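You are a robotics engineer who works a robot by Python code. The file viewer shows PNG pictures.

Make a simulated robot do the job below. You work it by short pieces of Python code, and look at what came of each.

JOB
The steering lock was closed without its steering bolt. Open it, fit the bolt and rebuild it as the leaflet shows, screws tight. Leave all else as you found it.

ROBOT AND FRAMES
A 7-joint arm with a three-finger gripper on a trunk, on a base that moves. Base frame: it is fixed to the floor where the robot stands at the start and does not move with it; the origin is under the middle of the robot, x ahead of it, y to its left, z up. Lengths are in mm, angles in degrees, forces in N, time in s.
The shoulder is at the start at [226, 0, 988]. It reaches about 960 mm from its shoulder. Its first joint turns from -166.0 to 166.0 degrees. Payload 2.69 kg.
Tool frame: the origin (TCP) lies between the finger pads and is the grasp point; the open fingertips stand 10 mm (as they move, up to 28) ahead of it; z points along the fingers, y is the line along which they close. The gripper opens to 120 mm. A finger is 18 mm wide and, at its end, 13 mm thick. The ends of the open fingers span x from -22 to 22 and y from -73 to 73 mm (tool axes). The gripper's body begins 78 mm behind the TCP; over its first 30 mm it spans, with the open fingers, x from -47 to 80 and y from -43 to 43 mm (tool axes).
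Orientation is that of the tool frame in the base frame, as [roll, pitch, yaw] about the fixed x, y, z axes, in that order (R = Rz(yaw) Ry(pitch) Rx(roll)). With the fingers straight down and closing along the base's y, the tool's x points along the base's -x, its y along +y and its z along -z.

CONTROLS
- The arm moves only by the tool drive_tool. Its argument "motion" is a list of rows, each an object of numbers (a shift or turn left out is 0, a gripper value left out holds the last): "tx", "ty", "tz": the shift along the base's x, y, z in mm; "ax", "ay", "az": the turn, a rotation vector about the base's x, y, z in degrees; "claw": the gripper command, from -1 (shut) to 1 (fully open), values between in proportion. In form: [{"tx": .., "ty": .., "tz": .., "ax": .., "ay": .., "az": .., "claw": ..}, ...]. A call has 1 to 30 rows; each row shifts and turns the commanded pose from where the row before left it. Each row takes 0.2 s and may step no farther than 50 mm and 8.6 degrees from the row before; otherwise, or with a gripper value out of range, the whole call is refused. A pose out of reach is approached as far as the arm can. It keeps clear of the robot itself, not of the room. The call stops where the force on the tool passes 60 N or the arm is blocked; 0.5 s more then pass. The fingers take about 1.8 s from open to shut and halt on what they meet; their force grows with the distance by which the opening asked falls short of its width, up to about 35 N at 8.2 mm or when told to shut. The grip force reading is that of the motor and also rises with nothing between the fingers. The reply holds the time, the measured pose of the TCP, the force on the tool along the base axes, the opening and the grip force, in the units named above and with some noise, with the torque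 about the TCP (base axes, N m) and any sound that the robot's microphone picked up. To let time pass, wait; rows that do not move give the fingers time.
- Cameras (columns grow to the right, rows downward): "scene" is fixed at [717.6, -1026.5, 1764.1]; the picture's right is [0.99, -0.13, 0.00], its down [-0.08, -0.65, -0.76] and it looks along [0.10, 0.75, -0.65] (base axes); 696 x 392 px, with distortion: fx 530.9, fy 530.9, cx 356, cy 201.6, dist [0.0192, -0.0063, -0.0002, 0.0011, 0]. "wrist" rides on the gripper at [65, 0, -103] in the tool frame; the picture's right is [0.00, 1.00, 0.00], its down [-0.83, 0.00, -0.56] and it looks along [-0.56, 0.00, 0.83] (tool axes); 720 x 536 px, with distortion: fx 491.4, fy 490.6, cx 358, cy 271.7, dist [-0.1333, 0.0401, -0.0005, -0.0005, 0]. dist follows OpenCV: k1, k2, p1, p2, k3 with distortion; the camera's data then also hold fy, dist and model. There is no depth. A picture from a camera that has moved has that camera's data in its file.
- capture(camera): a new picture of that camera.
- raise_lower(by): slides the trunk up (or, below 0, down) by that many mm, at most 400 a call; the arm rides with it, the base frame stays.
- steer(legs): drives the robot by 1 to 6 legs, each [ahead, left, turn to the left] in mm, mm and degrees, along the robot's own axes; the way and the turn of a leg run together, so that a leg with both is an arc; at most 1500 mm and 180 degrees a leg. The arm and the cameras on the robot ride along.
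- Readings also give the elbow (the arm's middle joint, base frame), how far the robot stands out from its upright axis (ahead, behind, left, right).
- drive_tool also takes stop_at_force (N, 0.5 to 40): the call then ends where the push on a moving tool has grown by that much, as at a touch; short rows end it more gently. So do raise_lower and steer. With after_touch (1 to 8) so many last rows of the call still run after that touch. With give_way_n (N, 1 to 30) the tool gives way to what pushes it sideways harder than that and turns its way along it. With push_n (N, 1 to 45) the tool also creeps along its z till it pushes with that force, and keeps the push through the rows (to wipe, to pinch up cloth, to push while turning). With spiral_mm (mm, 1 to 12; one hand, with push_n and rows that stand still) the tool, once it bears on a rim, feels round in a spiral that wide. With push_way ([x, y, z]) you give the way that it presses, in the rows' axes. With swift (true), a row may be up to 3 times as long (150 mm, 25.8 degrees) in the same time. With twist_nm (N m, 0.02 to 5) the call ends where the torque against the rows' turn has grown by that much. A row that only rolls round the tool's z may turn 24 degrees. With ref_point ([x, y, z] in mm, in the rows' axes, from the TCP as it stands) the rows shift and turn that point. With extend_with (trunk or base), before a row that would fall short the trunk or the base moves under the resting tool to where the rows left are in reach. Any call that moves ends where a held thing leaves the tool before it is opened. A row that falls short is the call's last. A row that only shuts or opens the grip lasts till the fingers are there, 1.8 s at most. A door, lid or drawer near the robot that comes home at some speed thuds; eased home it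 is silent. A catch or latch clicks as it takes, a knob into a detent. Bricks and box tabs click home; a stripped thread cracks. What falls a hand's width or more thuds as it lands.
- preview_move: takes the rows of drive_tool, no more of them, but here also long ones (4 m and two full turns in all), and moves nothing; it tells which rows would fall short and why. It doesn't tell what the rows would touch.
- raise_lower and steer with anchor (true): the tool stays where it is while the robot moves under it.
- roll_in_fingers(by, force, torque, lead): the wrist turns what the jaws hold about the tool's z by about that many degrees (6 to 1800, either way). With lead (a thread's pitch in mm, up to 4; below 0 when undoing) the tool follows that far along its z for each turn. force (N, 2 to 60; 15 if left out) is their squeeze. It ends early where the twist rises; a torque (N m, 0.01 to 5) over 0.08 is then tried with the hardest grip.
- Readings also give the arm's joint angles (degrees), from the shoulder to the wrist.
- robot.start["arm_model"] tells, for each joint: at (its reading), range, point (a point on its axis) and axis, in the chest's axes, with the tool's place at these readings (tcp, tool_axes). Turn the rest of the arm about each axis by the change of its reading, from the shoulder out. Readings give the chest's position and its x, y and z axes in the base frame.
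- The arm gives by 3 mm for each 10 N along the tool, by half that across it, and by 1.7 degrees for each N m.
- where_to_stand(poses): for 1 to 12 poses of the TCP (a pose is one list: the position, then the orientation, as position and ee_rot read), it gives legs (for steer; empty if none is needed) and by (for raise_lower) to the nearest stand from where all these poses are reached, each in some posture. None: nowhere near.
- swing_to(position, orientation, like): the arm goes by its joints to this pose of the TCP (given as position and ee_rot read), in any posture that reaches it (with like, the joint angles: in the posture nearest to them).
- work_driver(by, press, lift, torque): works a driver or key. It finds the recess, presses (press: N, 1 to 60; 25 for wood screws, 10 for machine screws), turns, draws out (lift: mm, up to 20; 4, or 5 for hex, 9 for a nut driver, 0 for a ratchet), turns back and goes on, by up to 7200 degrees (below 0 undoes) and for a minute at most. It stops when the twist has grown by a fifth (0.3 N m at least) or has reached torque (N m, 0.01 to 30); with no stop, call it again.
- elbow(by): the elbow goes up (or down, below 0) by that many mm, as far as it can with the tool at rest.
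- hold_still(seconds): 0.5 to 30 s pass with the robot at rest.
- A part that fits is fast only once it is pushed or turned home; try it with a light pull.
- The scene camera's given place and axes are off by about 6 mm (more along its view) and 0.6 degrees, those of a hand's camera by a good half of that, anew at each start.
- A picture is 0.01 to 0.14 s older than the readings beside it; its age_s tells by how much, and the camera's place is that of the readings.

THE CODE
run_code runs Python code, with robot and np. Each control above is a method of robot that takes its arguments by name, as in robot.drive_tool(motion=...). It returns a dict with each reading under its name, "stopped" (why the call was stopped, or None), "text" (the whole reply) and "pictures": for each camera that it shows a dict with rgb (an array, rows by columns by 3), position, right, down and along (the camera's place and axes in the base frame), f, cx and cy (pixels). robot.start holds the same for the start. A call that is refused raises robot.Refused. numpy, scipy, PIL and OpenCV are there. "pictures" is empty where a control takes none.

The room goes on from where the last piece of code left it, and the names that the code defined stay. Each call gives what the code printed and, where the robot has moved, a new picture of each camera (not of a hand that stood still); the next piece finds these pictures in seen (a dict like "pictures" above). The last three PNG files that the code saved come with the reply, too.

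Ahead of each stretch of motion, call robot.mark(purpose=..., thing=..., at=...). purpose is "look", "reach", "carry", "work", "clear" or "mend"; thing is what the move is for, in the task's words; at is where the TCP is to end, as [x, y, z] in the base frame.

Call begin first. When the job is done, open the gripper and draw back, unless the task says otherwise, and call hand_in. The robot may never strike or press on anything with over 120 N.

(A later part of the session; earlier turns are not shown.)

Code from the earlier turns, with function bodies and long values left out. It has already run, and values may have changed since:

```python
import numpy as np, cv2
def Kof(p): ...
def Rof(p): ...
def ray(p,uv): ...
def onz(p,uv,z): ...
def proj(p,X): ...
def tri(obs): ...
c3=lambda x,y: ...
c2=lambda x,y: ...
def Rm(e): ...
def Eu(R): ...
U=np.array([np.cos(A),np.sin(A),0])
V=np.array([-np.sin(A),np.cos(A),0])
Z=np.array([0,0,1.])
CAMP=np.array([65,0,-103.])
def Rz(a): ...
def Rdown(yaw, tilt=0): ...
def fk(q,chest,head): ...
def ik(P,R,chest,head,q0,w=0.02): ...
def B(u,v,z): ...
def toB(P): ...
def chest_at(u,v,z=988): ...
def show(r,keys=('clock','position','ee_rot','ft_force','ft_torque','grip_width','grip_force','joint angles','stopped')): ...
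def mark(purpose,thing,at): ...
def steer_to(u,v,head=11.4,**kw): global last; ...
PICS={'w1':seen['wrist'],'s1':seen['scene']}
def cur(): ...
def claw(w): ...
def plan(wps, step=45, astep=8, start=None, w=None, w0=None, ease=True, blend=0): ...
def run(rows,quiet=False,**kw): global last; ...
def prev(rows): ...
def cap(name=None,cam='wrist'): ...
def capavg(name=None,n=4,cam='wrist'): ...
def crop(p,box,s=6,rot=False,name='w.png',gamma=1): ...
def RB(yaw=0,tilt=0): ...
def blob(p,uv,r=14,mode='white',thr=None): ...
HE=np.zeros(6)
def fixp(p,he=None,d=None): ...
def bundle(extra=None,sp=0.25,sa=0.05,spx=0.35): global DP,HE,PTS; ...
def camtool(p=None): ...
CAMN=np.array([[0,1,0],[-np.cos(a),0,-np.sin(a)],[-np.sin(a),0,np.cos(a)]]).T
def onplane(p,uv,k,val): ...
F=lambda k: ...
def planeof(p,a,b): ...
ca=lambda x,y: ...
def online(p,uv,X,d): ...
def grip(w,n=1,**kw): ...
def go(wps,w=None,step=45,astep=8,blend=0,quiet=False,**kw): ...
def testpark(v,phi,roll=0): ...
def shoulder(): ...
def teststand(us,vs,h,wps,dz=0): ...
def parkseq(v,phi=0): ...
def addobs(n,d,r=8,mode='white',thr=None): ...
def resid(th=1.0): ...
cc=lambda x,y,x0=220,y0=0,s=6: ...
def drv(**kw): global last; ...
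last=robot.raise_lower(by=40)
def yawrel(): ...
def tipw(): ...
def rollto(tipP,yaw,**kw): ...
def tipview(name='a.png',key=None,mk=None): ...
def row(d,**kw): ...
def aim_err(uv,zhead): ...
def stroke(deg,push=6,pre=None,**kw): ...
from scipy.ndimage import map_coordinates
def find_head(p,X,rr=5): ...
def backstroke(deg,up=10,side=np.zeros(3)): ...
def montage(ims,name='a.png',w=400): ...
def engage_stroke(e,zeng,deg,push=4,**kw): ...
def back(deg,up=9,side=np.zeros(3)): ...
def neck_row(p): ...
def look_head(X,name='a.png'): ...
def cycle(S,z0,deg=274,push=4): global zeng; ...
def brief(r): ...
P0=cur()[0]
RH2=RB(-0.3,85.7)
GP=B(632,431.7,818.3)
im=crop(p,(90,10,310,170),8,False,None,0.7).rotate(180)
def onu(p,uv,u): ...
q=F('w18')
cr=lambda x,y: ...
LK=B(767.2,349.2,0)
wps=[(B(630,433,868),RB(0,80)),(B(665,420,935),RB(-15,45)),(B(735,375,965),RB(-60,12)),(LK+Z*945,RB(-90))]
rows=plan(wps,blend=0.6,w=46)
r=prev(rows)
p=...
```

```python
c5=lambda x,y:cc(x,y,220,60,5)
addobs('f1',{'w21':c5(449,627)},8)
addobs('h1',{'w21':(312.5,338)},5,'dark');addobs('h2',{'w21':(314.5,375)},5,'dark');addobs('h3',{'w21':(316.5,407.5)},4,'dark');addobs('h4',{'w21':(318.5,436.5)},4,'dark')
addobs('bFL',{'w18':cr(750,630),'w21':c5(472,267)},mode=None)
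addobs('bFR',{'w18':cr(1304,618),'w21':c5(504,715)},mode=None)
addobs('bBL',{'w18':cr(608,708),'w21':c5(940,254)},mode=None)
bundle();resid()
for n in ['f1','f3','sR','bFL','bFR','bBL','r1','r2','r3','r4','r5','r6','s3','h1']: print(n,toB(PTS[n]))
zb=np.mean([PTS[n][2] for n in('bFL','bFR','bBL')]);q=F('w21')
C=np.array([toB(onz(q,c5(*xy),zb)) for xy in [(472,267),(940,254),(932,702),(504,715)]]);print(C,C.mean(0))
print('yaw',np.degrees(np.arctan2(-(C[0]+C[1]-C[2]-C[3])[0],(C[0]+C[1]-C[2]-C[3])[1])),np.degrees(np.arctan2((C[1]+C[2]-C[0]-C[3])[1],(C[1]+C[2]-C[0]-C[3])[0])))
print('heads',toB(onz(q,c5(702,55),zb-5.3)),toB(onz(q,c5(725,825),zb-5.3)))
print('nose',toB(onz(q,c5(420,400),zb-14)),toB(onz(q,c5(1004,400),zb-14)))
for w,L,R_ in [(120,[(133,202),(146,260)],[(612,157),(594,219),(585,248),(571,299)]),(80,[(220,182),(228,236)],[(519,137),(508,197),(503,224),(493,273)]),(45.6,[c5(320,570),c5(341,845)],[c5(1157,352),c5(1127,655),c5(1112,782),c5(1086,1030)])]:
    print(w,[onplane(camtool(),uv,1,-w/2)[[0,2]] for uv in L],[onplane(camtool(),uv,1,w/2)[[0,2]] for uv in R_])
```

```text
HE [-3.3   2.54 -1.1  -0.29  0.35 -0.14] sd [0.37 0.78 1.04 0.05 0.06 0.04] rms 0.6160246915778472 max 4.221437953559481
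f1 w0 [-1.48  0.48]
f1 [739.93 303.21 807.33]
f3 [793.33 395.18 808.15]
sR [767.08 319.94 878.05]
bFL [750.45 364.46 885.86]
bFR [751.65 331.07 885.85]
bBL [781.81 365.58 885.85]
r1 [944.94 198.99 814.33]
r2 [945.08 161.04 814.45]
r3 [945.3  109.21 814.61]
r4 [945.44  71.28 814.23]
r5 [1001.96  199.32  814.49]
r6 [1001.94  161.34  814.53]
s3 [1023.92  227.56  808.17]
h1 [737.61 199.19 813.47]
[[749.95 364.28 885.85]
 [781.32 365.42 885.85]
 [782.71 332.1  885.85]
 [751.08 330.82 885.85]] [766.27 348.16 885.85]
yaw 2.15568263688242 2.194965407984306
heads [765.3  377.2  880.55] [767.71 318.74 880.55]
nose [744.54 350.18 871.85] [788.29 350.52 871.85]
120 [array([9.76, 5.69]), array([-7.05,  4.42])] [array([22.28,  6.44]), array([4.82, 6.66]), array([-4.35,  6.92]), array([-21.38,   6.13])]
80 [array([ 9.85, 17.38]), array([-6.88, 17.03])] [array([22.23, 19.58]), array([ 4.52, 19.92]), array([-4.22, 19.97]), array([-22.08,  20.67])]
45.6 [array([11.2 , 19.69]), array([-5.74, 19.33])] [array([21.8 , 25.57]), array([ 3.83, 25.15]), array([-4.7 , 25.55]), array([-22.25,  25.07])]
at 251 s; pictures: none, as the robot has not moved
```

```python
FING=[(120,[(133,202),(146,260)],[(612,157),(594,219),(585,248),(571,299)]),(80,[(220,182),(228,236)],[(519,137),(508,197),(503,224),(493,273)]),(45.6,[c5(320,570),c5(341,845)],[c5(1157,352),c5(1127,655),c5(1112,782),c5(1086,1030)]),(52,[(272,176),(277,230)],[(464,131),(457,190),(453,217),(447,266)])]
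def tipz(w): return 28-(70-np.sqrt(70**2-(w/2-13)**2))
def camtool(he=None):
    q=dict(PICS['w3']);q['position']=CAMP.copy();q['right'],q['down'],q['along']=CAMN.T;return fixp(q,he)
def fextra(he,X):
    c=camtool(he);r=[]
    for w,L,R_ in FING:
        l=np.mean([onplane(c,uv,1,-w/2) for uv in L],0);rr=np.mean([onplane(c,uv,1,w/2) for uv in R_],0)
        r+=[(l[2]-rr[2])/(60/w),(l[0]+rr[0])/2/0.4,((l[2]+rr[2])/2-(tipz(w)-1.5))/2]
    return np.array(r)
bundle(fextra);print(fextra(HE,None))
zb=np.mean([PTS[n][2] for n in('bFL','bFR','bBL')]);q=F('w21')
C=np.array([toB(onz(q,c5(*xy),zb)) for xy in [(472,267),(940,254),(932,702),(504,715)]]);print(C.mean(0),toB(PTS['r1']))
CC=B(*C.mean(0)[:2],0);RC=RB(-87.8)
go([(CC+Z*915,RC),(CC+Z*904,RC)],w=39.5,step=18)
p=capavg('w22',3);crop(p,(220,80,520,320),5,False,'a.png',0.7)
```

```text
HE [-2.62  2.22  0.44 -0.25  0.27 -0.15] sd [0.15 0.52 0.69 0.05 0.05 0.04] rms 0.6470502298629043 max 3.1624491704691797
[ 0.27  0.78 -0.51 -0.07  0.61 -0.42 -0.5   1.36 -0.78 -0.27  1.21 -0.84]
[766.65 348.3  885.94] [945.26 199.02 812.8 ]
B [766.85 347.69 903.7 ] clock: 252.1 | position: [683.0, 492.4, 903.7] | ee_rot: [-180.0, 0.0, 103.8] | ft_force: [0.1, -0.2, -0.7] | ft_torque: [0.0, 0.01, -0.04] | grip_width: 39.5 | grip_force: 0.1 | joint angles: [-20.2, 99.3, 79.0, 116.7, -103.3, -95.6, 64.4] | stopped: None
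    ["joints allow a turn about the tool's z of: [110.0, -240.0]"]
at 252 s; pictures: scene, wrist, a.png
```

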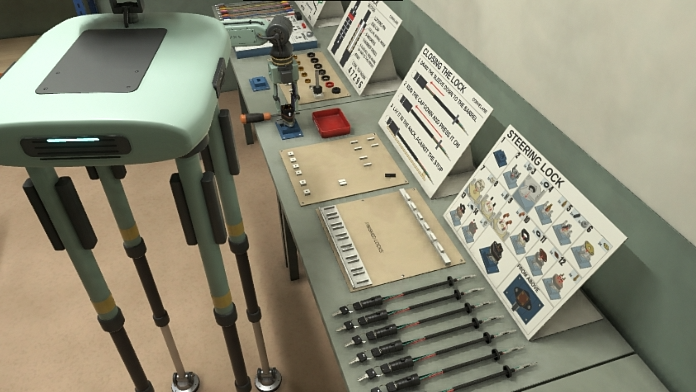

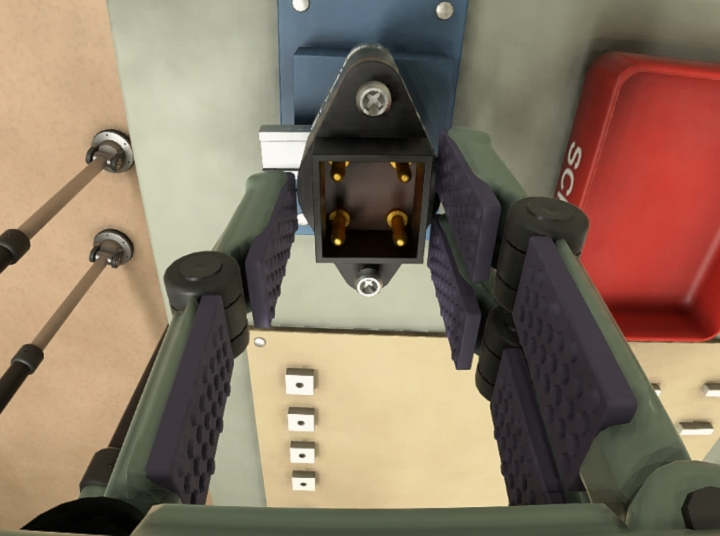

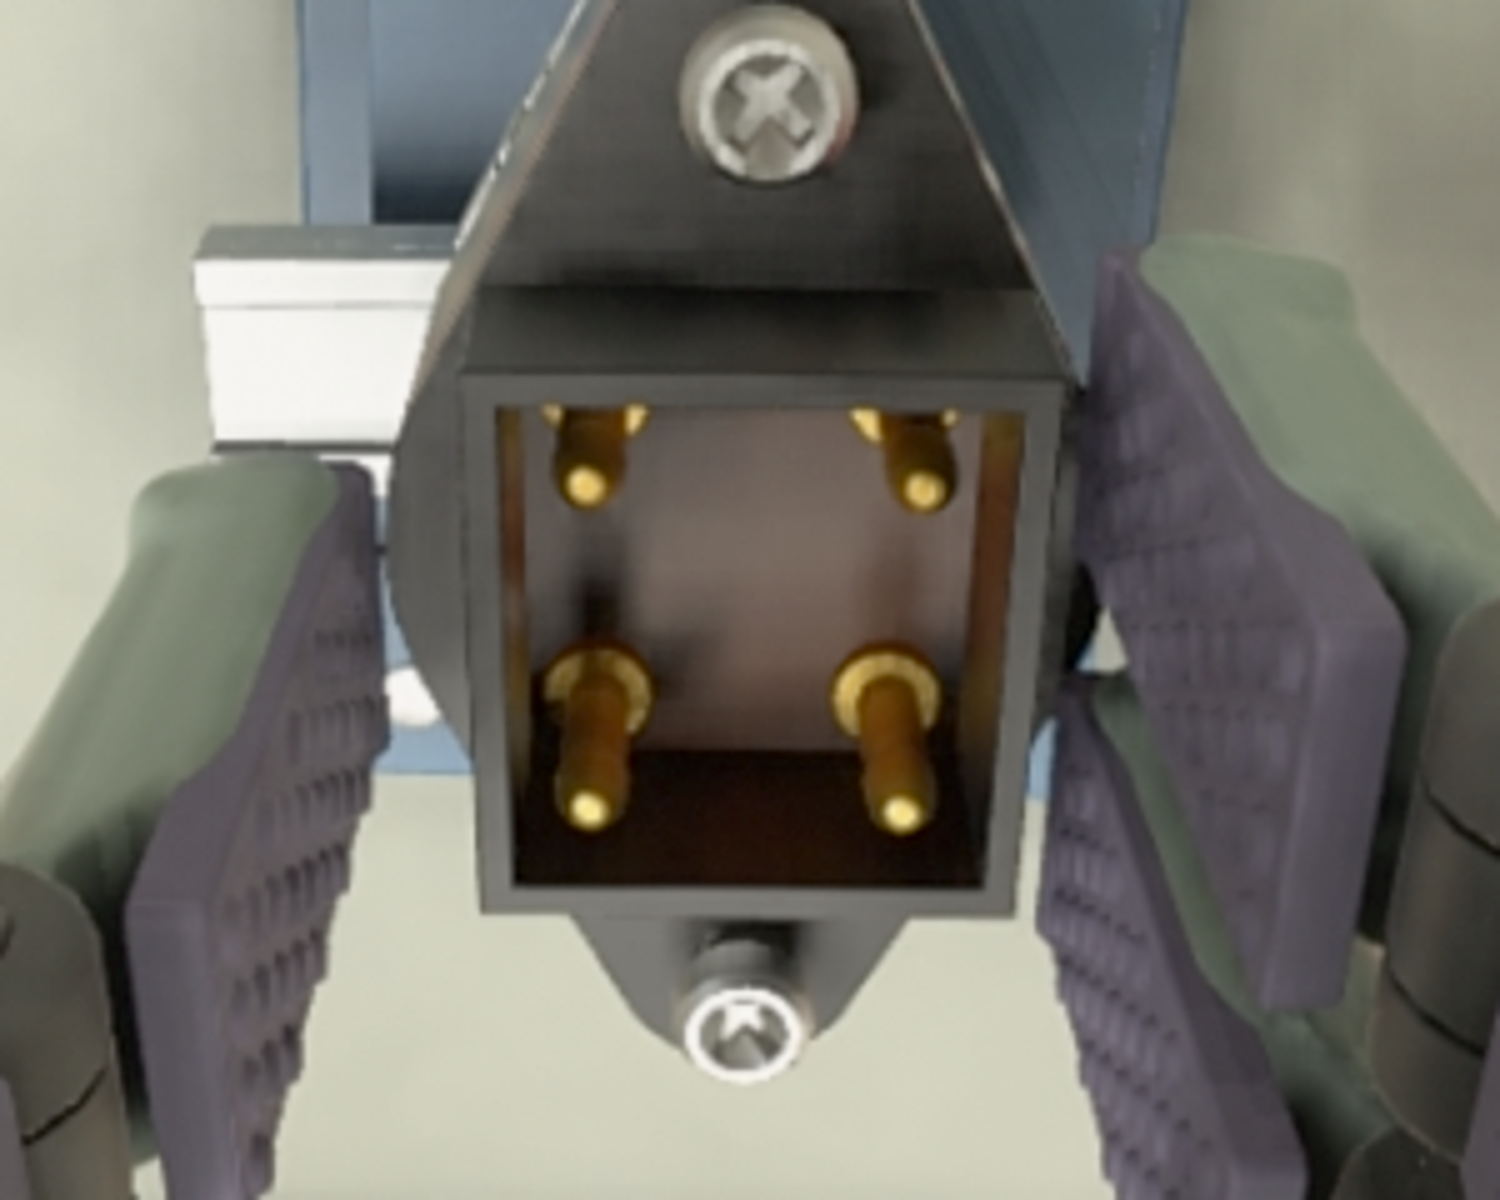

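```python
c=camtool();P,R=cur();c6=lambda x,y:cc(x,y,220,80,5)
zt=P[2]-885.9
Cb=np.array([onplane(c,c6(*xy),2,zt) for xy in [(460,375),(1060,379),(1013,917),(483,913)]]);print(Cb,Cb.mean(0))
d=R@np.array([Cb.mean(0)[0],Cb.mean(0)[1],0]);print(toB(d))
run([row(d,claw=claw(35.5)),dict()],quiet=True)
r=run([dict(tz=-1.5)]*6,stop_at_force=2);
p=capavg('w23',3);crop(p,(220,80,520,320),5,False,'a.png',0.7)
```

```text
[[ 17.4  -14.13  17.8 ]
 [ 17.36  17.02  17.8 ]
 [-16.06  17.05  17.8 ]
 [-15.88 -14.29  17.8 ]] [ 0.71  1.41 17.8 ]
[ 1.38  0.77 -0.  ]
B [767.95 348.08 901.1 ] clock: 254.0 | position: [684.0, 493.0, 901.1] | ee_rot: [-180.0, 0.0, 103.7] | ft_force: [0.0, -0.3, -0.5] | ft_torque: [0.0, 0.02, 0.0] | grip_width: 35.5 | grip_force: 0.1 | joint angles: [-20.0, 98.9, 79.3, 116.6, -102.8, -95.5, 64.4] | stopped: stopped in row 5: the force on the tool changed by as much as was asked; the commanded pose now lies on the row's line, as far along as the tool got
    ["joints allow a turn about the tool's z of: [110.0, -240.0]", "stopped in row 5: the force on the tool changed by as much as was asked; the commanded pose now lies on the row's line, as far along as the tool got"]
at 254 s; pictures: scene, wrist, a.png
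```

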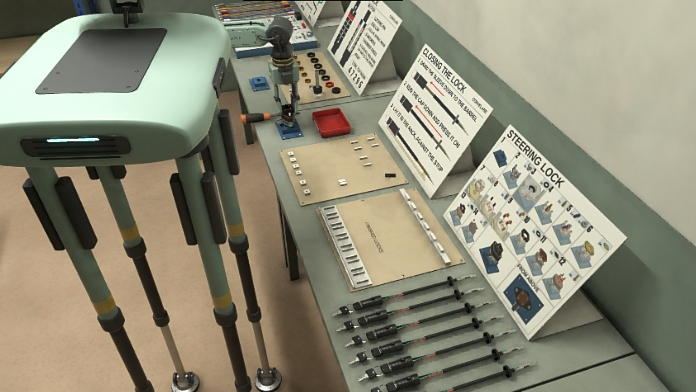

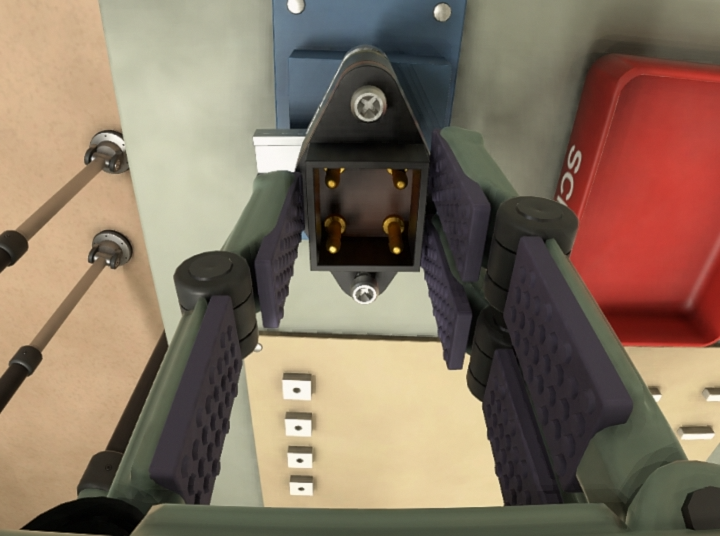

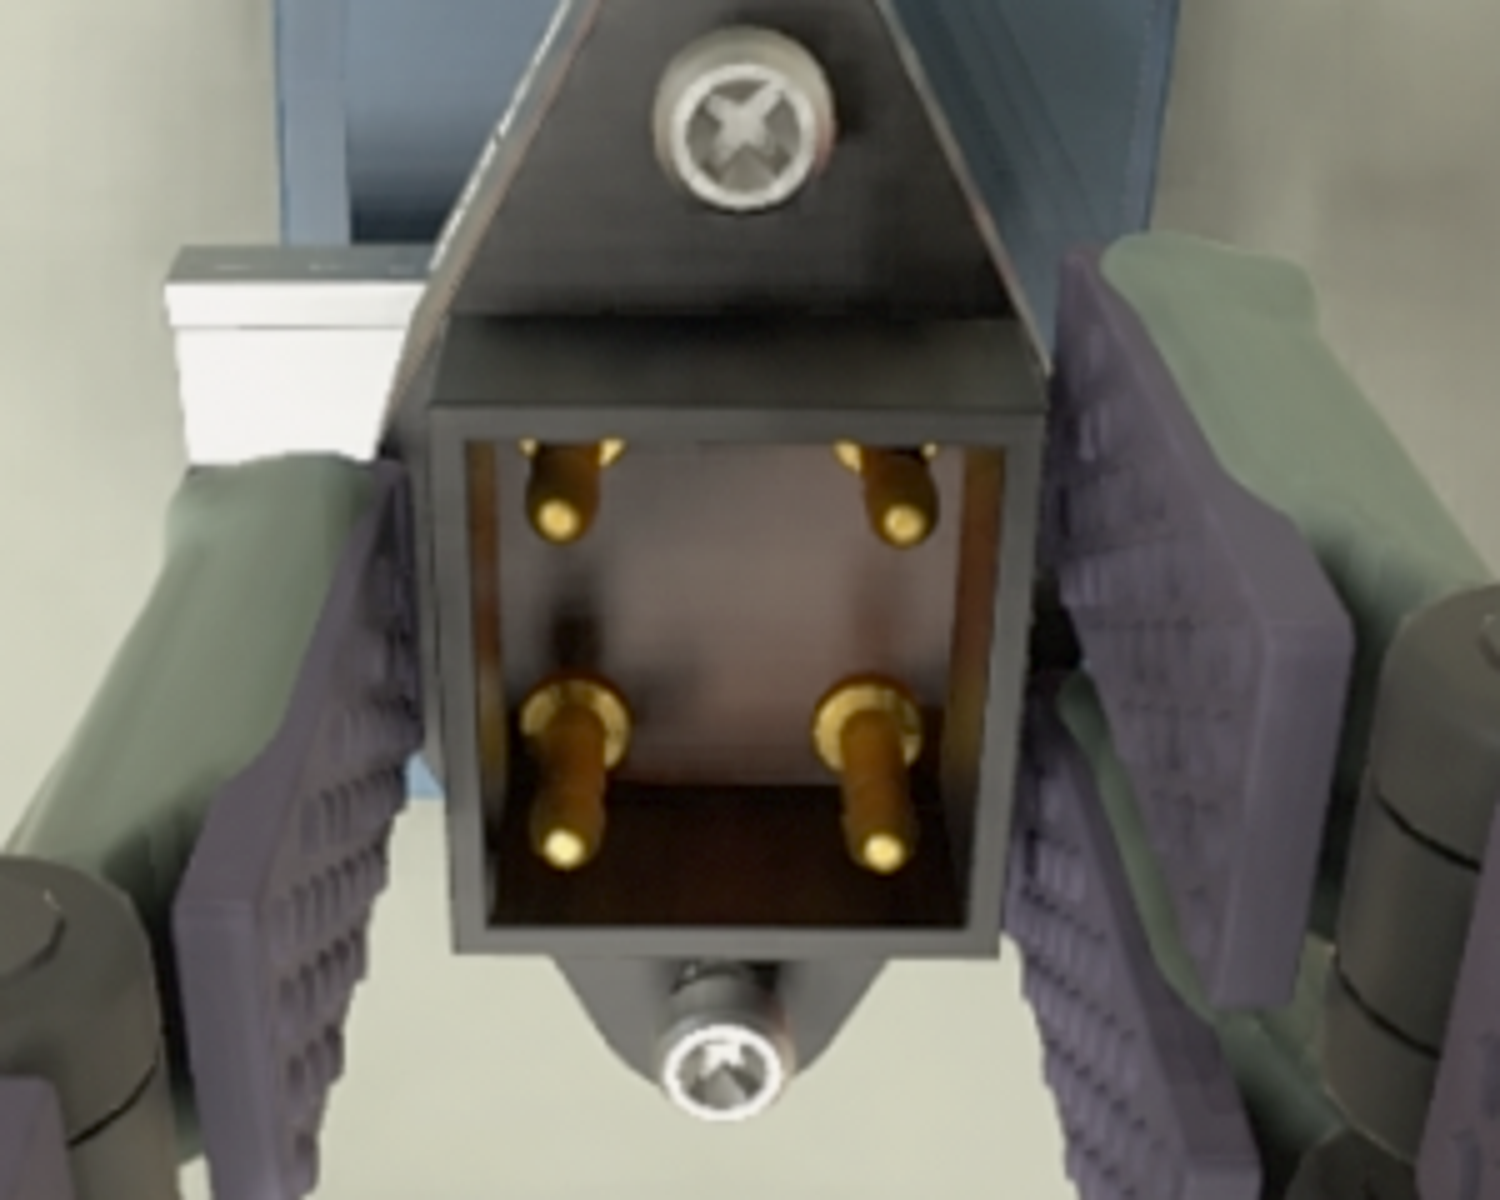

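```python
run([dict(tz=1.2),dict(claw=claw(26.5)),dict(),dict(),dict()])
COV0=cur();capavg('cov0',4)
mark('carry','cover',B(1002,180.4,843))
run([dict(tz=2)]*5+[dict()]*2,stop_at_force=4)
p=capavg('cov1',4);crop(p,(220,40,520,340),4,False,'a.png',0.7)
```

```text
B [767.95 349.1  900.6 ] clock: 255.4 | position: [683.8, 494.0, 900.6] | ee_rot: [-180.0, 0.0, 103.7] | ft_force: [-0.1, 0.1, 0.5] | ft_torque: [0.02, -0.01, 0.07] | grip_width: 31.4 | grip_force: 16.7 | joint angles: [-20.0, 99.0, 79.2, 116.6, -102.9, -95.6, 64.4] | stopped: None
    ['mean force: [-0.19, 0.07, -0.09]', "joints allow a turn about the tool's z of: [110.0, -240.0]"]
B [767.64 348.55 911.6 ] clock: 257.0 | position: [683.6, 493.4, 911.6] | ee_rot: [-180.0, 0.0, 103.7] | ft_force: [1.0, 0.5, 0.2] | ft_torque: [0.0, -0.01, 0.01] | grip_width: 31.4 | grip_force: 16.8 | joint angles: [-19.9, 99.5, 78.0, 116.1, -103.9, -96.4, 64.5] | stopped: None
    ['mean force: [0.15, -0.05, -0.1]', "joints allow a turn about the tool's z of: [110.0, -240.0]"]
at 257 s; pictures: scene, wrist, a.png
```

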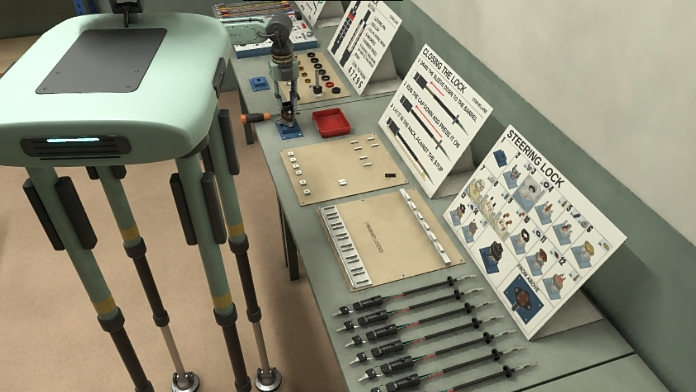

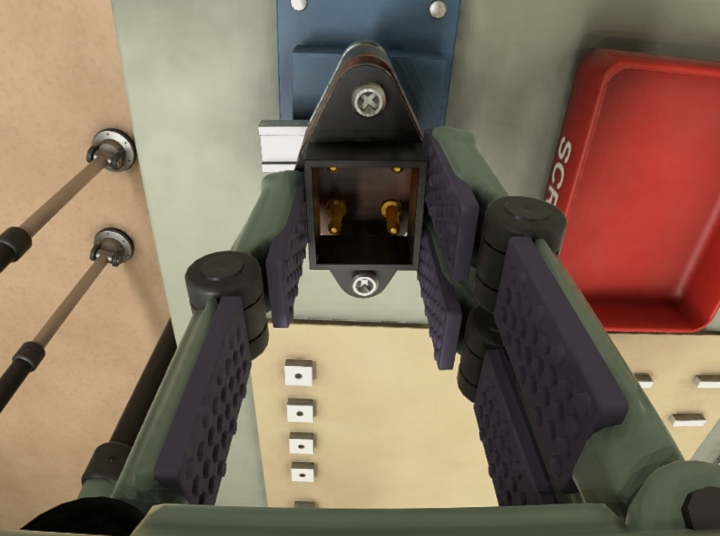

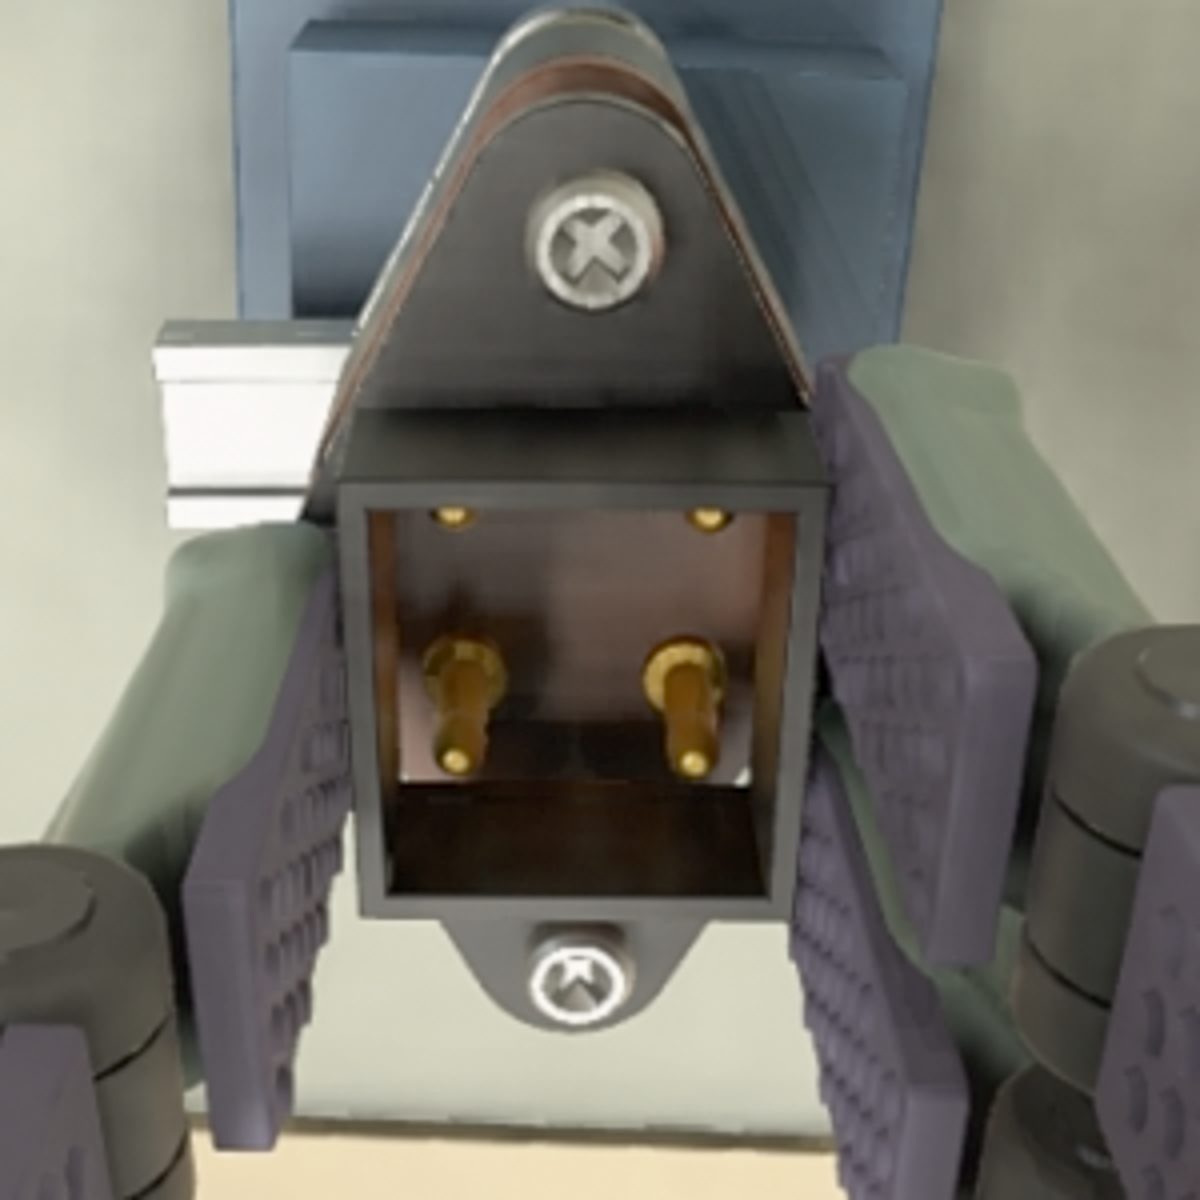

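```python
RAIL_C=B(1002,180.3,843);P0=cur()[0]
go([(P0+Z*12,RC),(P0+Z*32,RC),(B(830,305,945),RC),(B(975,200,900),RB(-90)),(RAIL_C+Z*22,RB(-90))],step=28,blend=0.7)
p=capavg('cov2',3)
go([(RAIL_C+Z*5,RB(-90))],step=12,quiet=True)
r=run([dict(tz=-1.5)]*8,stop_at_force=2)
p=capavg('cov3',4);crop(p,(220,40,520,340),4,False,'a.png',0.7)
```

```text
B [1003.6   180.59  864.2 ] clock: 260.3 | position: [948.1, 375.4, 864.2] | ee_rot: [-179.7, -0.1, 101.7] | ft_force: [0.0, -0.1, -0.2] | ft_torque: [0.03, -0.04, 0.01] | grip_width: 31.4 | grip_force: 17.5 | joint angles: [26.1, 98.7, 90.0, 81.5, -98.6, -91.6, 56.8] | stopped: None
    ["joints allow a turn about the tool's z of: [110.0, -240.0]"]
B [999.83 180.13 844.8 ] clock: 262.6 | position: [944.5, 374.2, 844.8] | ee_rot: [179.7, 0.0, 101.2] | ft_force: [0.5, -0.4, 1.3] | ft_torque: [0.02, 0.02, -0.03] | grip_width: 31.4 | grip_force: 17.2 | joint angles: [25.2, 96.8, 90.6, 83.4, -96.7, -89.9, 56.4] | stopped: stopped in row 5: the force on the tool changed by as much as was asked; the commanded pose now lies on the row's line, as far along as the tool got
    ["joints allow a turn about the tool's z of: [110.0, -230.0]", "stopped in row 5: the force on the tool changed by as much as was asked; the commanded pose now lies on the row's line, as far along as the tool got"]
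at 263 s; pictures: scene, wrist, a.png
```

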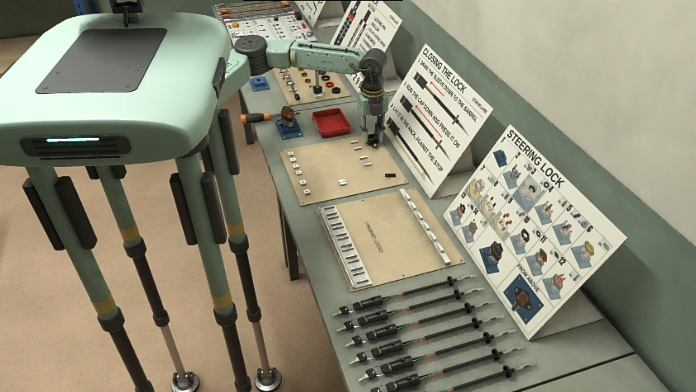

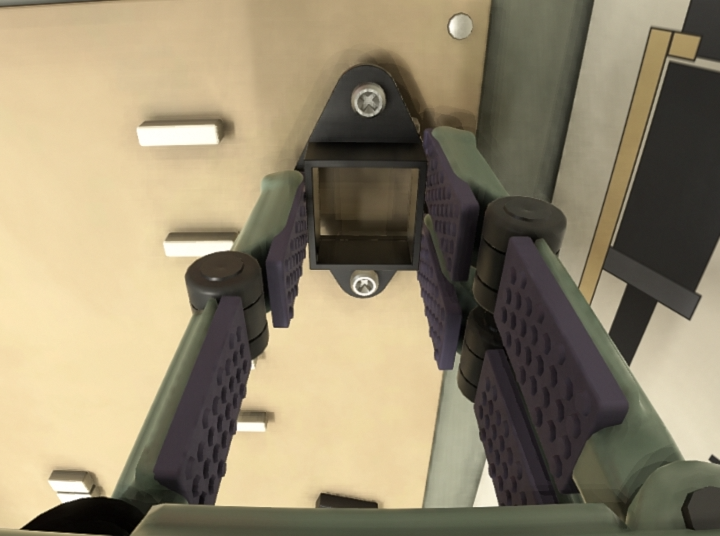

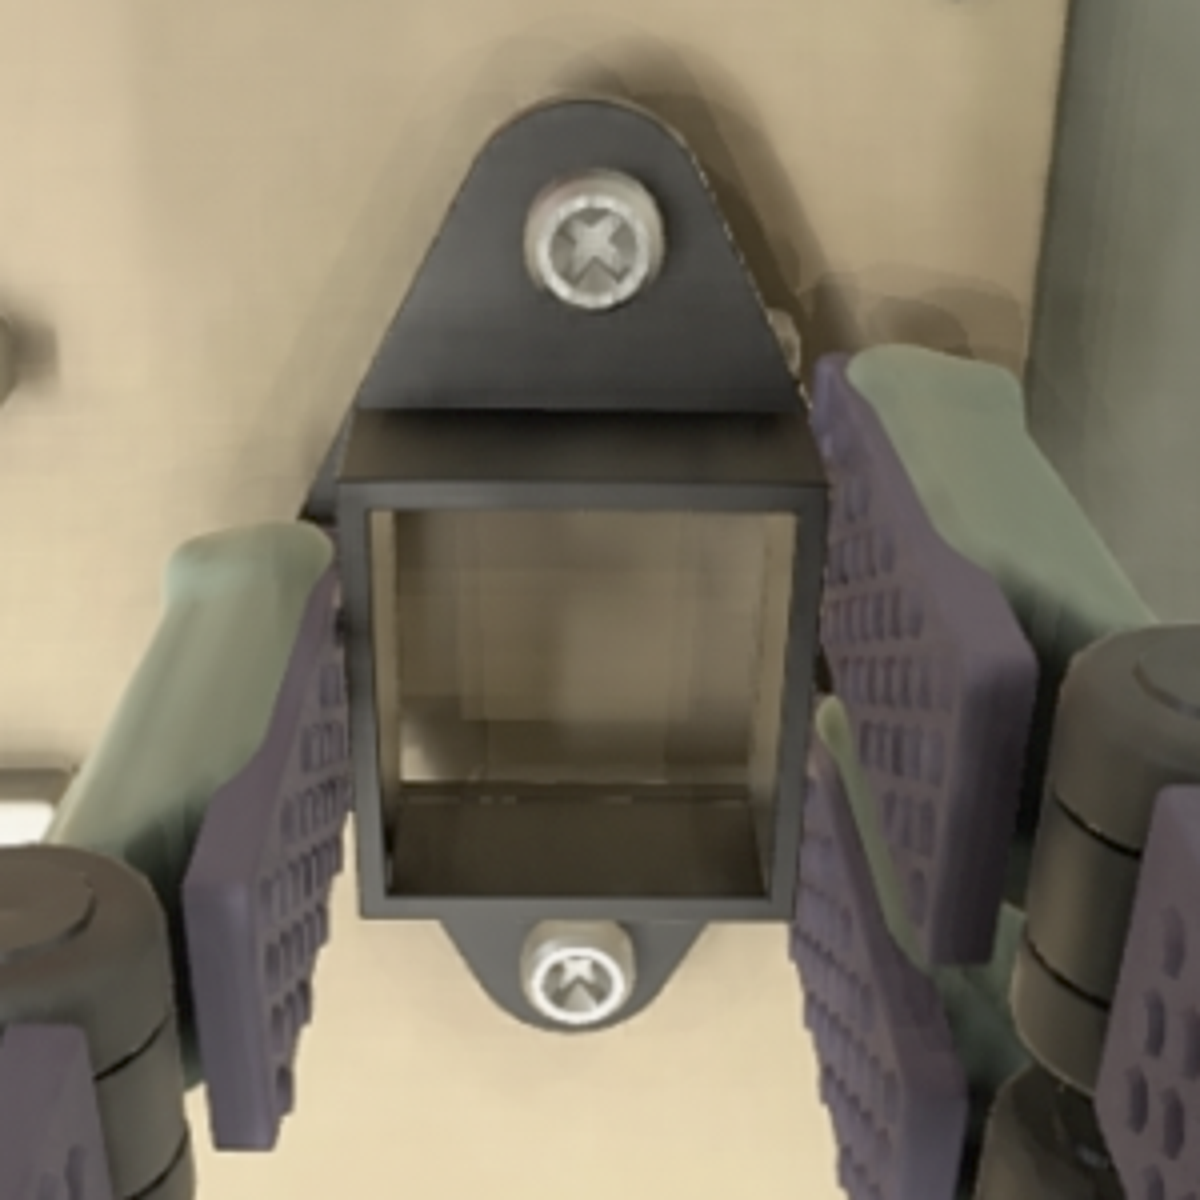

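```python
COVP=cur()
CUM=np.zeros(3);ELOG=[]
def run(rows,quiet=False,**kw):
    global last,CUM
    for i in range(0,len(rows),30):
        last=robot.drive_tool(motion=rows[i:i+30],**kw)
        d=sum(np.array([r.get('tx',0),r.get('ty',0),r.get('tz',0)]) for r in rows[i:i+30]);CUM=CUM+d
        ELOG.append((toB(d),toB(np.array(last['position'])-CUM),bool(last['stopped'] or 'push_n' in kw)))
        if last['stopped']: break
    if not quiet: show(last)
    return last
mark('clear','cover',COVP[0]+Z*25)
grip(42,quiet=True);capavg('cov4',3)
mark('reach','contact plate',B(767,348.3,890))
P0=cur()[0]
rows=plan([(P0+Z*28,RB(-90)),(B(940,230,925),RB(-62)),(B(800,325,945),RB(-10)),(B(767,348.3,928),RB(2.2))],blend=0.6,w=85)
rows[0]['claw']=rows[1]['claw']=claw(42)
run(rows)
p=capavg('b0',5);crop(p,(200,50,530,270),5,False,'a.png',0.7)
```

```text
B [768.44 347.47 926.3 ] clock: 266.5 | position: [684.6, 492.5, 926.3] | ee_rot: [179.8, -0.1, -166.0] | ft_force: [0.0, -0.6, 1.1] | ft_torque: [0.02, 0.03, 0.0] | grip_width: 84.5 | grip_force: 0.0 | joint angles: [-21.3, 107.9, 80.8, 115.4, -110.0, -90.4, -23.3] | stopped: None
    ["joints allow a turn about the tool's z of: [200.0, -150.0]"]
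at 266 s; pictures: scene, wrist, a.png
```

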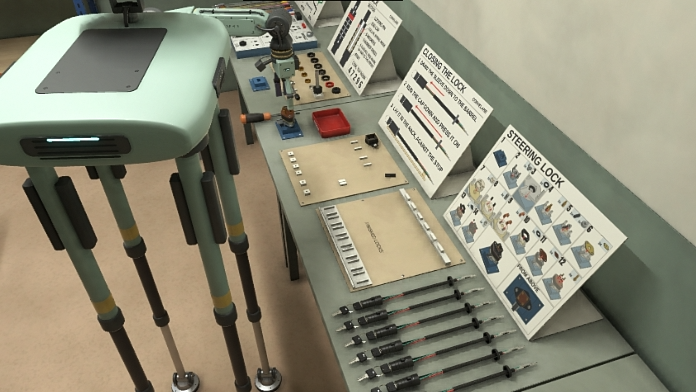

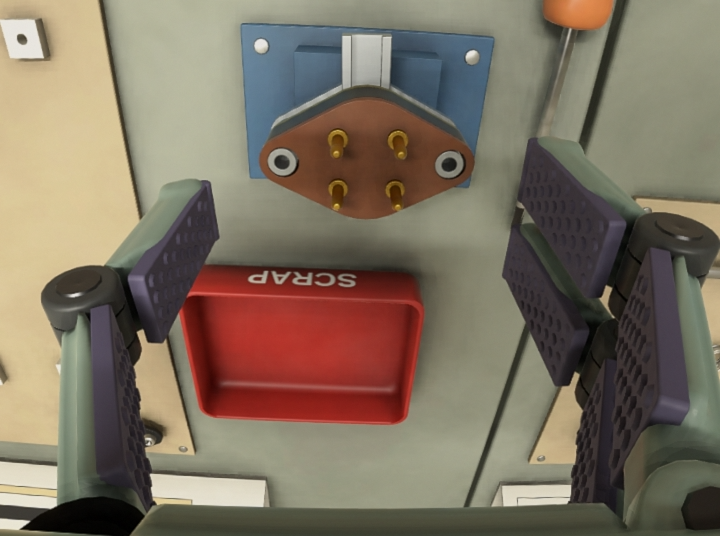

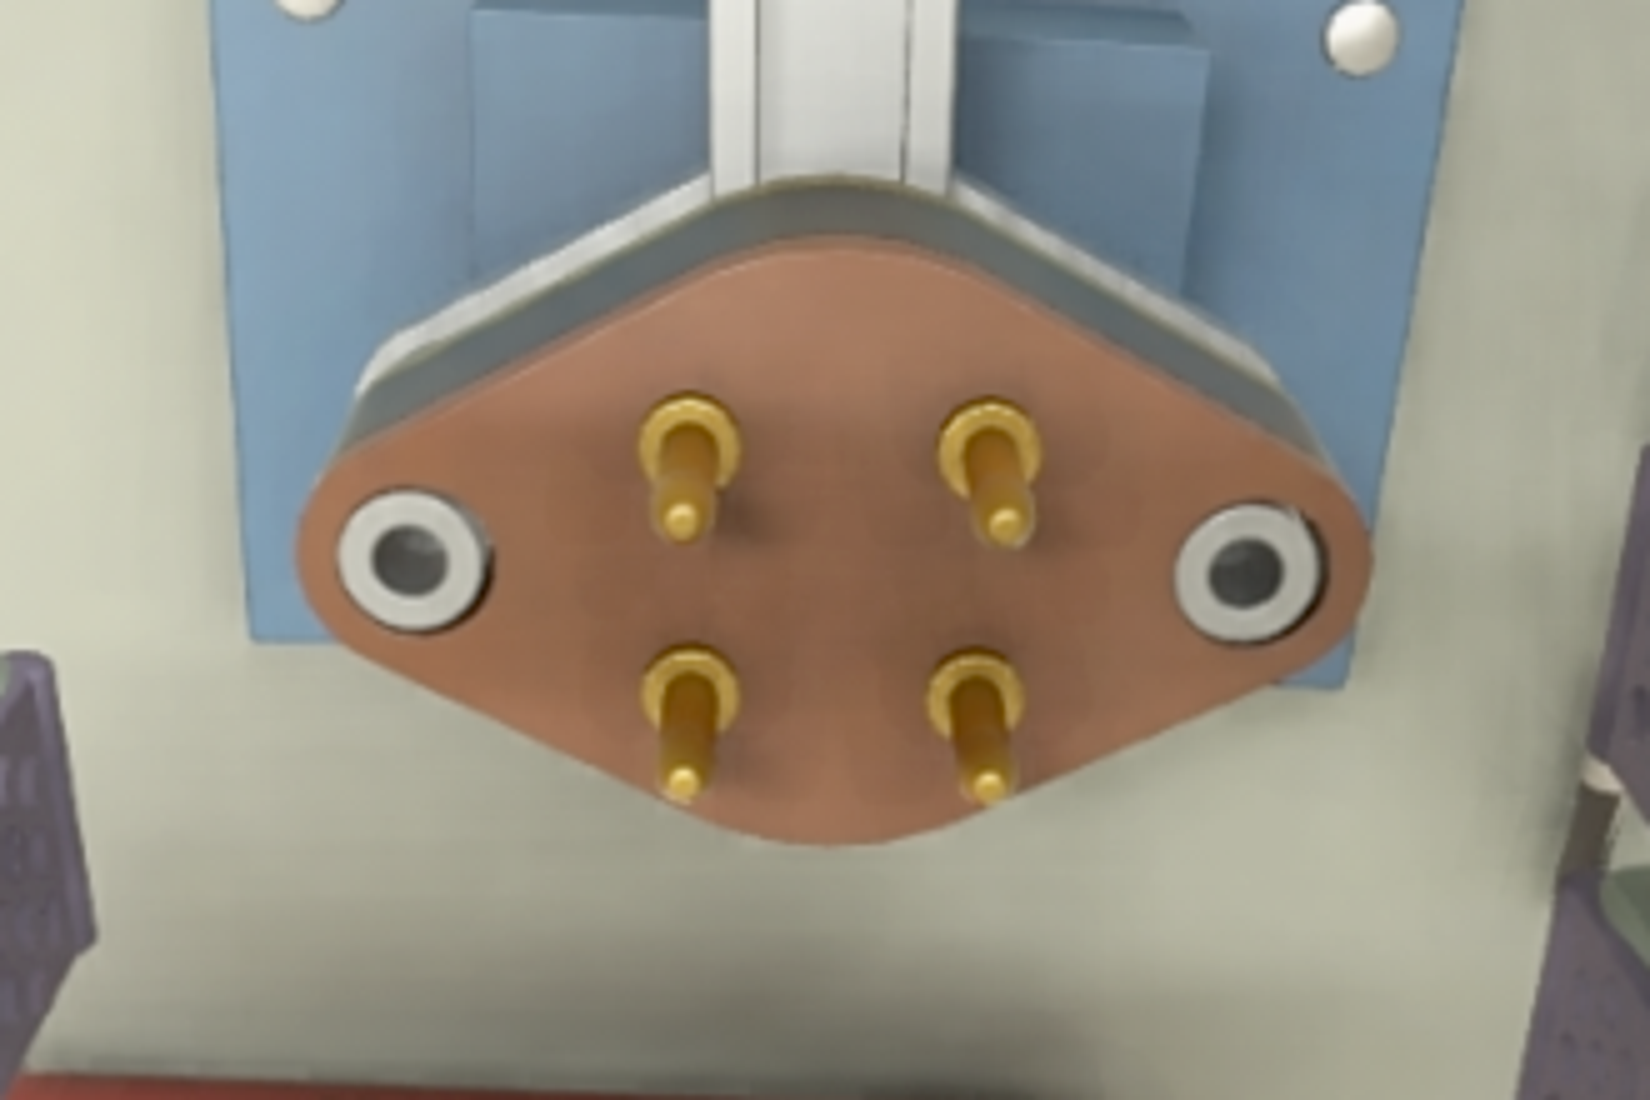

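```python
def rectify(p,c,z,half=(30,45),s=12,tool=False):
    # top view: rows = +u downward, columns = +v to the right
    q=camtool() if tool else fixp(p)
    uu,vv=np.meshgrid(np.arange(-half[0],half[0],1/s)+.5/s,np.arange(-half[1],half[1],1/s)+.5/s,indexing='ij')
    if tool: X=np.stack([c[0]-uu,c[1]+vv,np.full_like(uu,z)],-1).reshape(-1,3)
    else: X=(c[0]+uu)[...,None]*U+(c[1]+vv)[...,None]*V+z*Z;X=X.reshape(-1,3)
    uv=fproj(q,X).reshape(uu.shape+(2,)).astype(np.float32)
    return cv2.remap(p['rgb'],uv[...,0],uv[...,1],cv2.INTER_CUBIC)
def fproj(q,X):
    c=(np.atleast_2d(X)-np.array(q['position']))@Rof(q);x=c[:,0]/c[:,2];y=c[:,1]/c[:,2];r2=x*x+y*y;k1,k2,p1,p2,k3=q['dist']
    f=1+k1*r2+k2*r2*r2;return np.c_[q['f']*(x*f+2*p1*x*y+p2*(r2+2*x*x))+q['cx'],q['fy']*(y*f+p1*(r2+2*y*y)+2*p2*x*y)+q['cy']]
def fitcirc(p,c,z,r,sign=1,ang=(0,360),tool=False,ch=None,rr=2.0,dr=0.35,rfree=0.0):
    # sign +1: brighter inside. c in bench (u,v) or tool (x,y). angle 0 = +u (image down at yaw 0), 90 = +v (image right)
    q=camtool() if tool else fixp(p);g=p['rgb'].astype(float);g=g.mean(2) if ch is None else g@np.array(ch,float)
    a=np.radians(np.arange(ang[0],ang[1],5))
    def score(x):
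        o=[]
        for R_ in (r+x[2]-dr,r+x[2]+dr):
            if tool: X=np.c_[c[0]+x[0]-R_*np.cos(a),c[1]+x[1]+R_*np.sin(a),np.full(len(a),z)]
            else: X=(c[0]+x[0]+R_*np.cos(a))[:,None]*U+(c[1]+x[1]+R_*np.sin(a))[:,None]*V+z*Z
            uv=fproj(q,X);o.append(map_coordinates(g,[uv[:,1],uv[:,0]],order=1))
        return sign*np.mean(o[0]-o[1])
    gs=[(score((i,j,0)),i,j) for i in np.arange(-rr,rr+.01,.25) for j in np.arange(-rr,rr+.01,.25)];_,i,j=max(gs)
    from scipy.optimize import minimize
    s=minimize(lambda x:-score((x[0],x[1],np.clip(x[2],-rfree,rfree))),[i,j,0],method='Nelder-Mead',options=dict(initial_simplex=np.array([i,j,0])+np.r_[[[0,0,0]],np.eye(3)*.15],xatol=.005,fatol=.01))
    return np.array([c[0]+s.x[0],c[1]+s.x[1]]),round(r+float(np.clip(s.x[2],-rfree,rfree)),2),round(-s.fun,1)
ZP=869.8
def posts(p,z=None,c=(767,348.5),**kw):
    z=ZP if z is None else z
    a=fitcirc(p,(c[0],c[1]-29),z,2.5,-1,**kw);b=fitcirc(p,(c[0],c[1]+29),z,2.5,-1,**kw);d=b[0]-a[0]
    print('posts',a,b,'mid',(a[0]+b[0])/2,'len %.2f yaw %.2f'%(np.linalg.norm(d),np.degrees(np.arctan2(-d[0],d[1]))));return (a[0]+b[0])/2,np.degrees(np.arctan2(-d[0],d[1]))
m,yw=posts(p,rfree=.5)
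print(fitcirc(p,m+[0.8,-29],ZP,5,1,ch=(0,0,1),rfree=.6))
eR=fitcirc(p,m+[0.8,-29],ZP,8.5,1,ang=(220,330),ch=(1,0,-1),rfree=0);eL=fitcirc(p,m+[-0.8,29],ZP,8.5,1,ang=(30,140),ch=(1,0,-1),rfree=0);print(eR,eL)
BC=B(m[0],m[1]+0.35,0);RBR=RB(yw)
go([(BC+Z*903,RBR),(BC+Z*890.6,RBR)],w=83,step=13)
p=capavg('b1',4);crop(p,(180,100,550,320),4,False,'a.png',0.7);posts(p);print(ELOG[-3:])
```

```text
posts (array([769.36, 319.31]), 2.66, np.float64(101.2)) (array([767.25, 377.44]), 2.66, np.float64(88.1)) mid [768.31 348.38] len 58.18 yaw 2.08
(array([769.32, 319.38]), 4.96, np.float64(103.9))
(array([769.11, 319.79]), 8.5, np.float64(65.8)) (array([767.2 , 377.77]), 8.5, np.float64(35.7))
B [766.97 348.27 890.7 ] clock: 267.7 | position: [683.0, 493.0, 890.7] | ee_rot: [180.0, -0.1, -166.7] | ft_force: [0.5, -0.3, -0.6] | ft_torque: [0.0, 0.04, -0.03] | grip_width: 82.8 | grip_force: 0.1 | joint angles: [-21.2, 105.8, 84.6, 117.0, -106.5, -87.6, -23.2] | stopped: None
    ["joints allow a turn about the tool's z of: [200.0, -150.0]"]
posts (array([769.42, 320.27]), 2.5, np.float64(98.6)) (array([767.44, 378.55]), 2.5, np.float64(82.6)) mid [768.43 349.41] len 58.32 yaw 1.95
[(array([0., 0., 0.]), array([999.91, 180.52, 844.8 ]), False), (array([-232.91,  167.78,   83.2 ]), array([1001.35,  179.69,  843.1 ]), False), (array([ -0.13,   1.26, -35.7 ]), array([1000.01,  179.24,  843.2 ]), False)]
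at 268 s; pictures: scene, wrist, a.png
```

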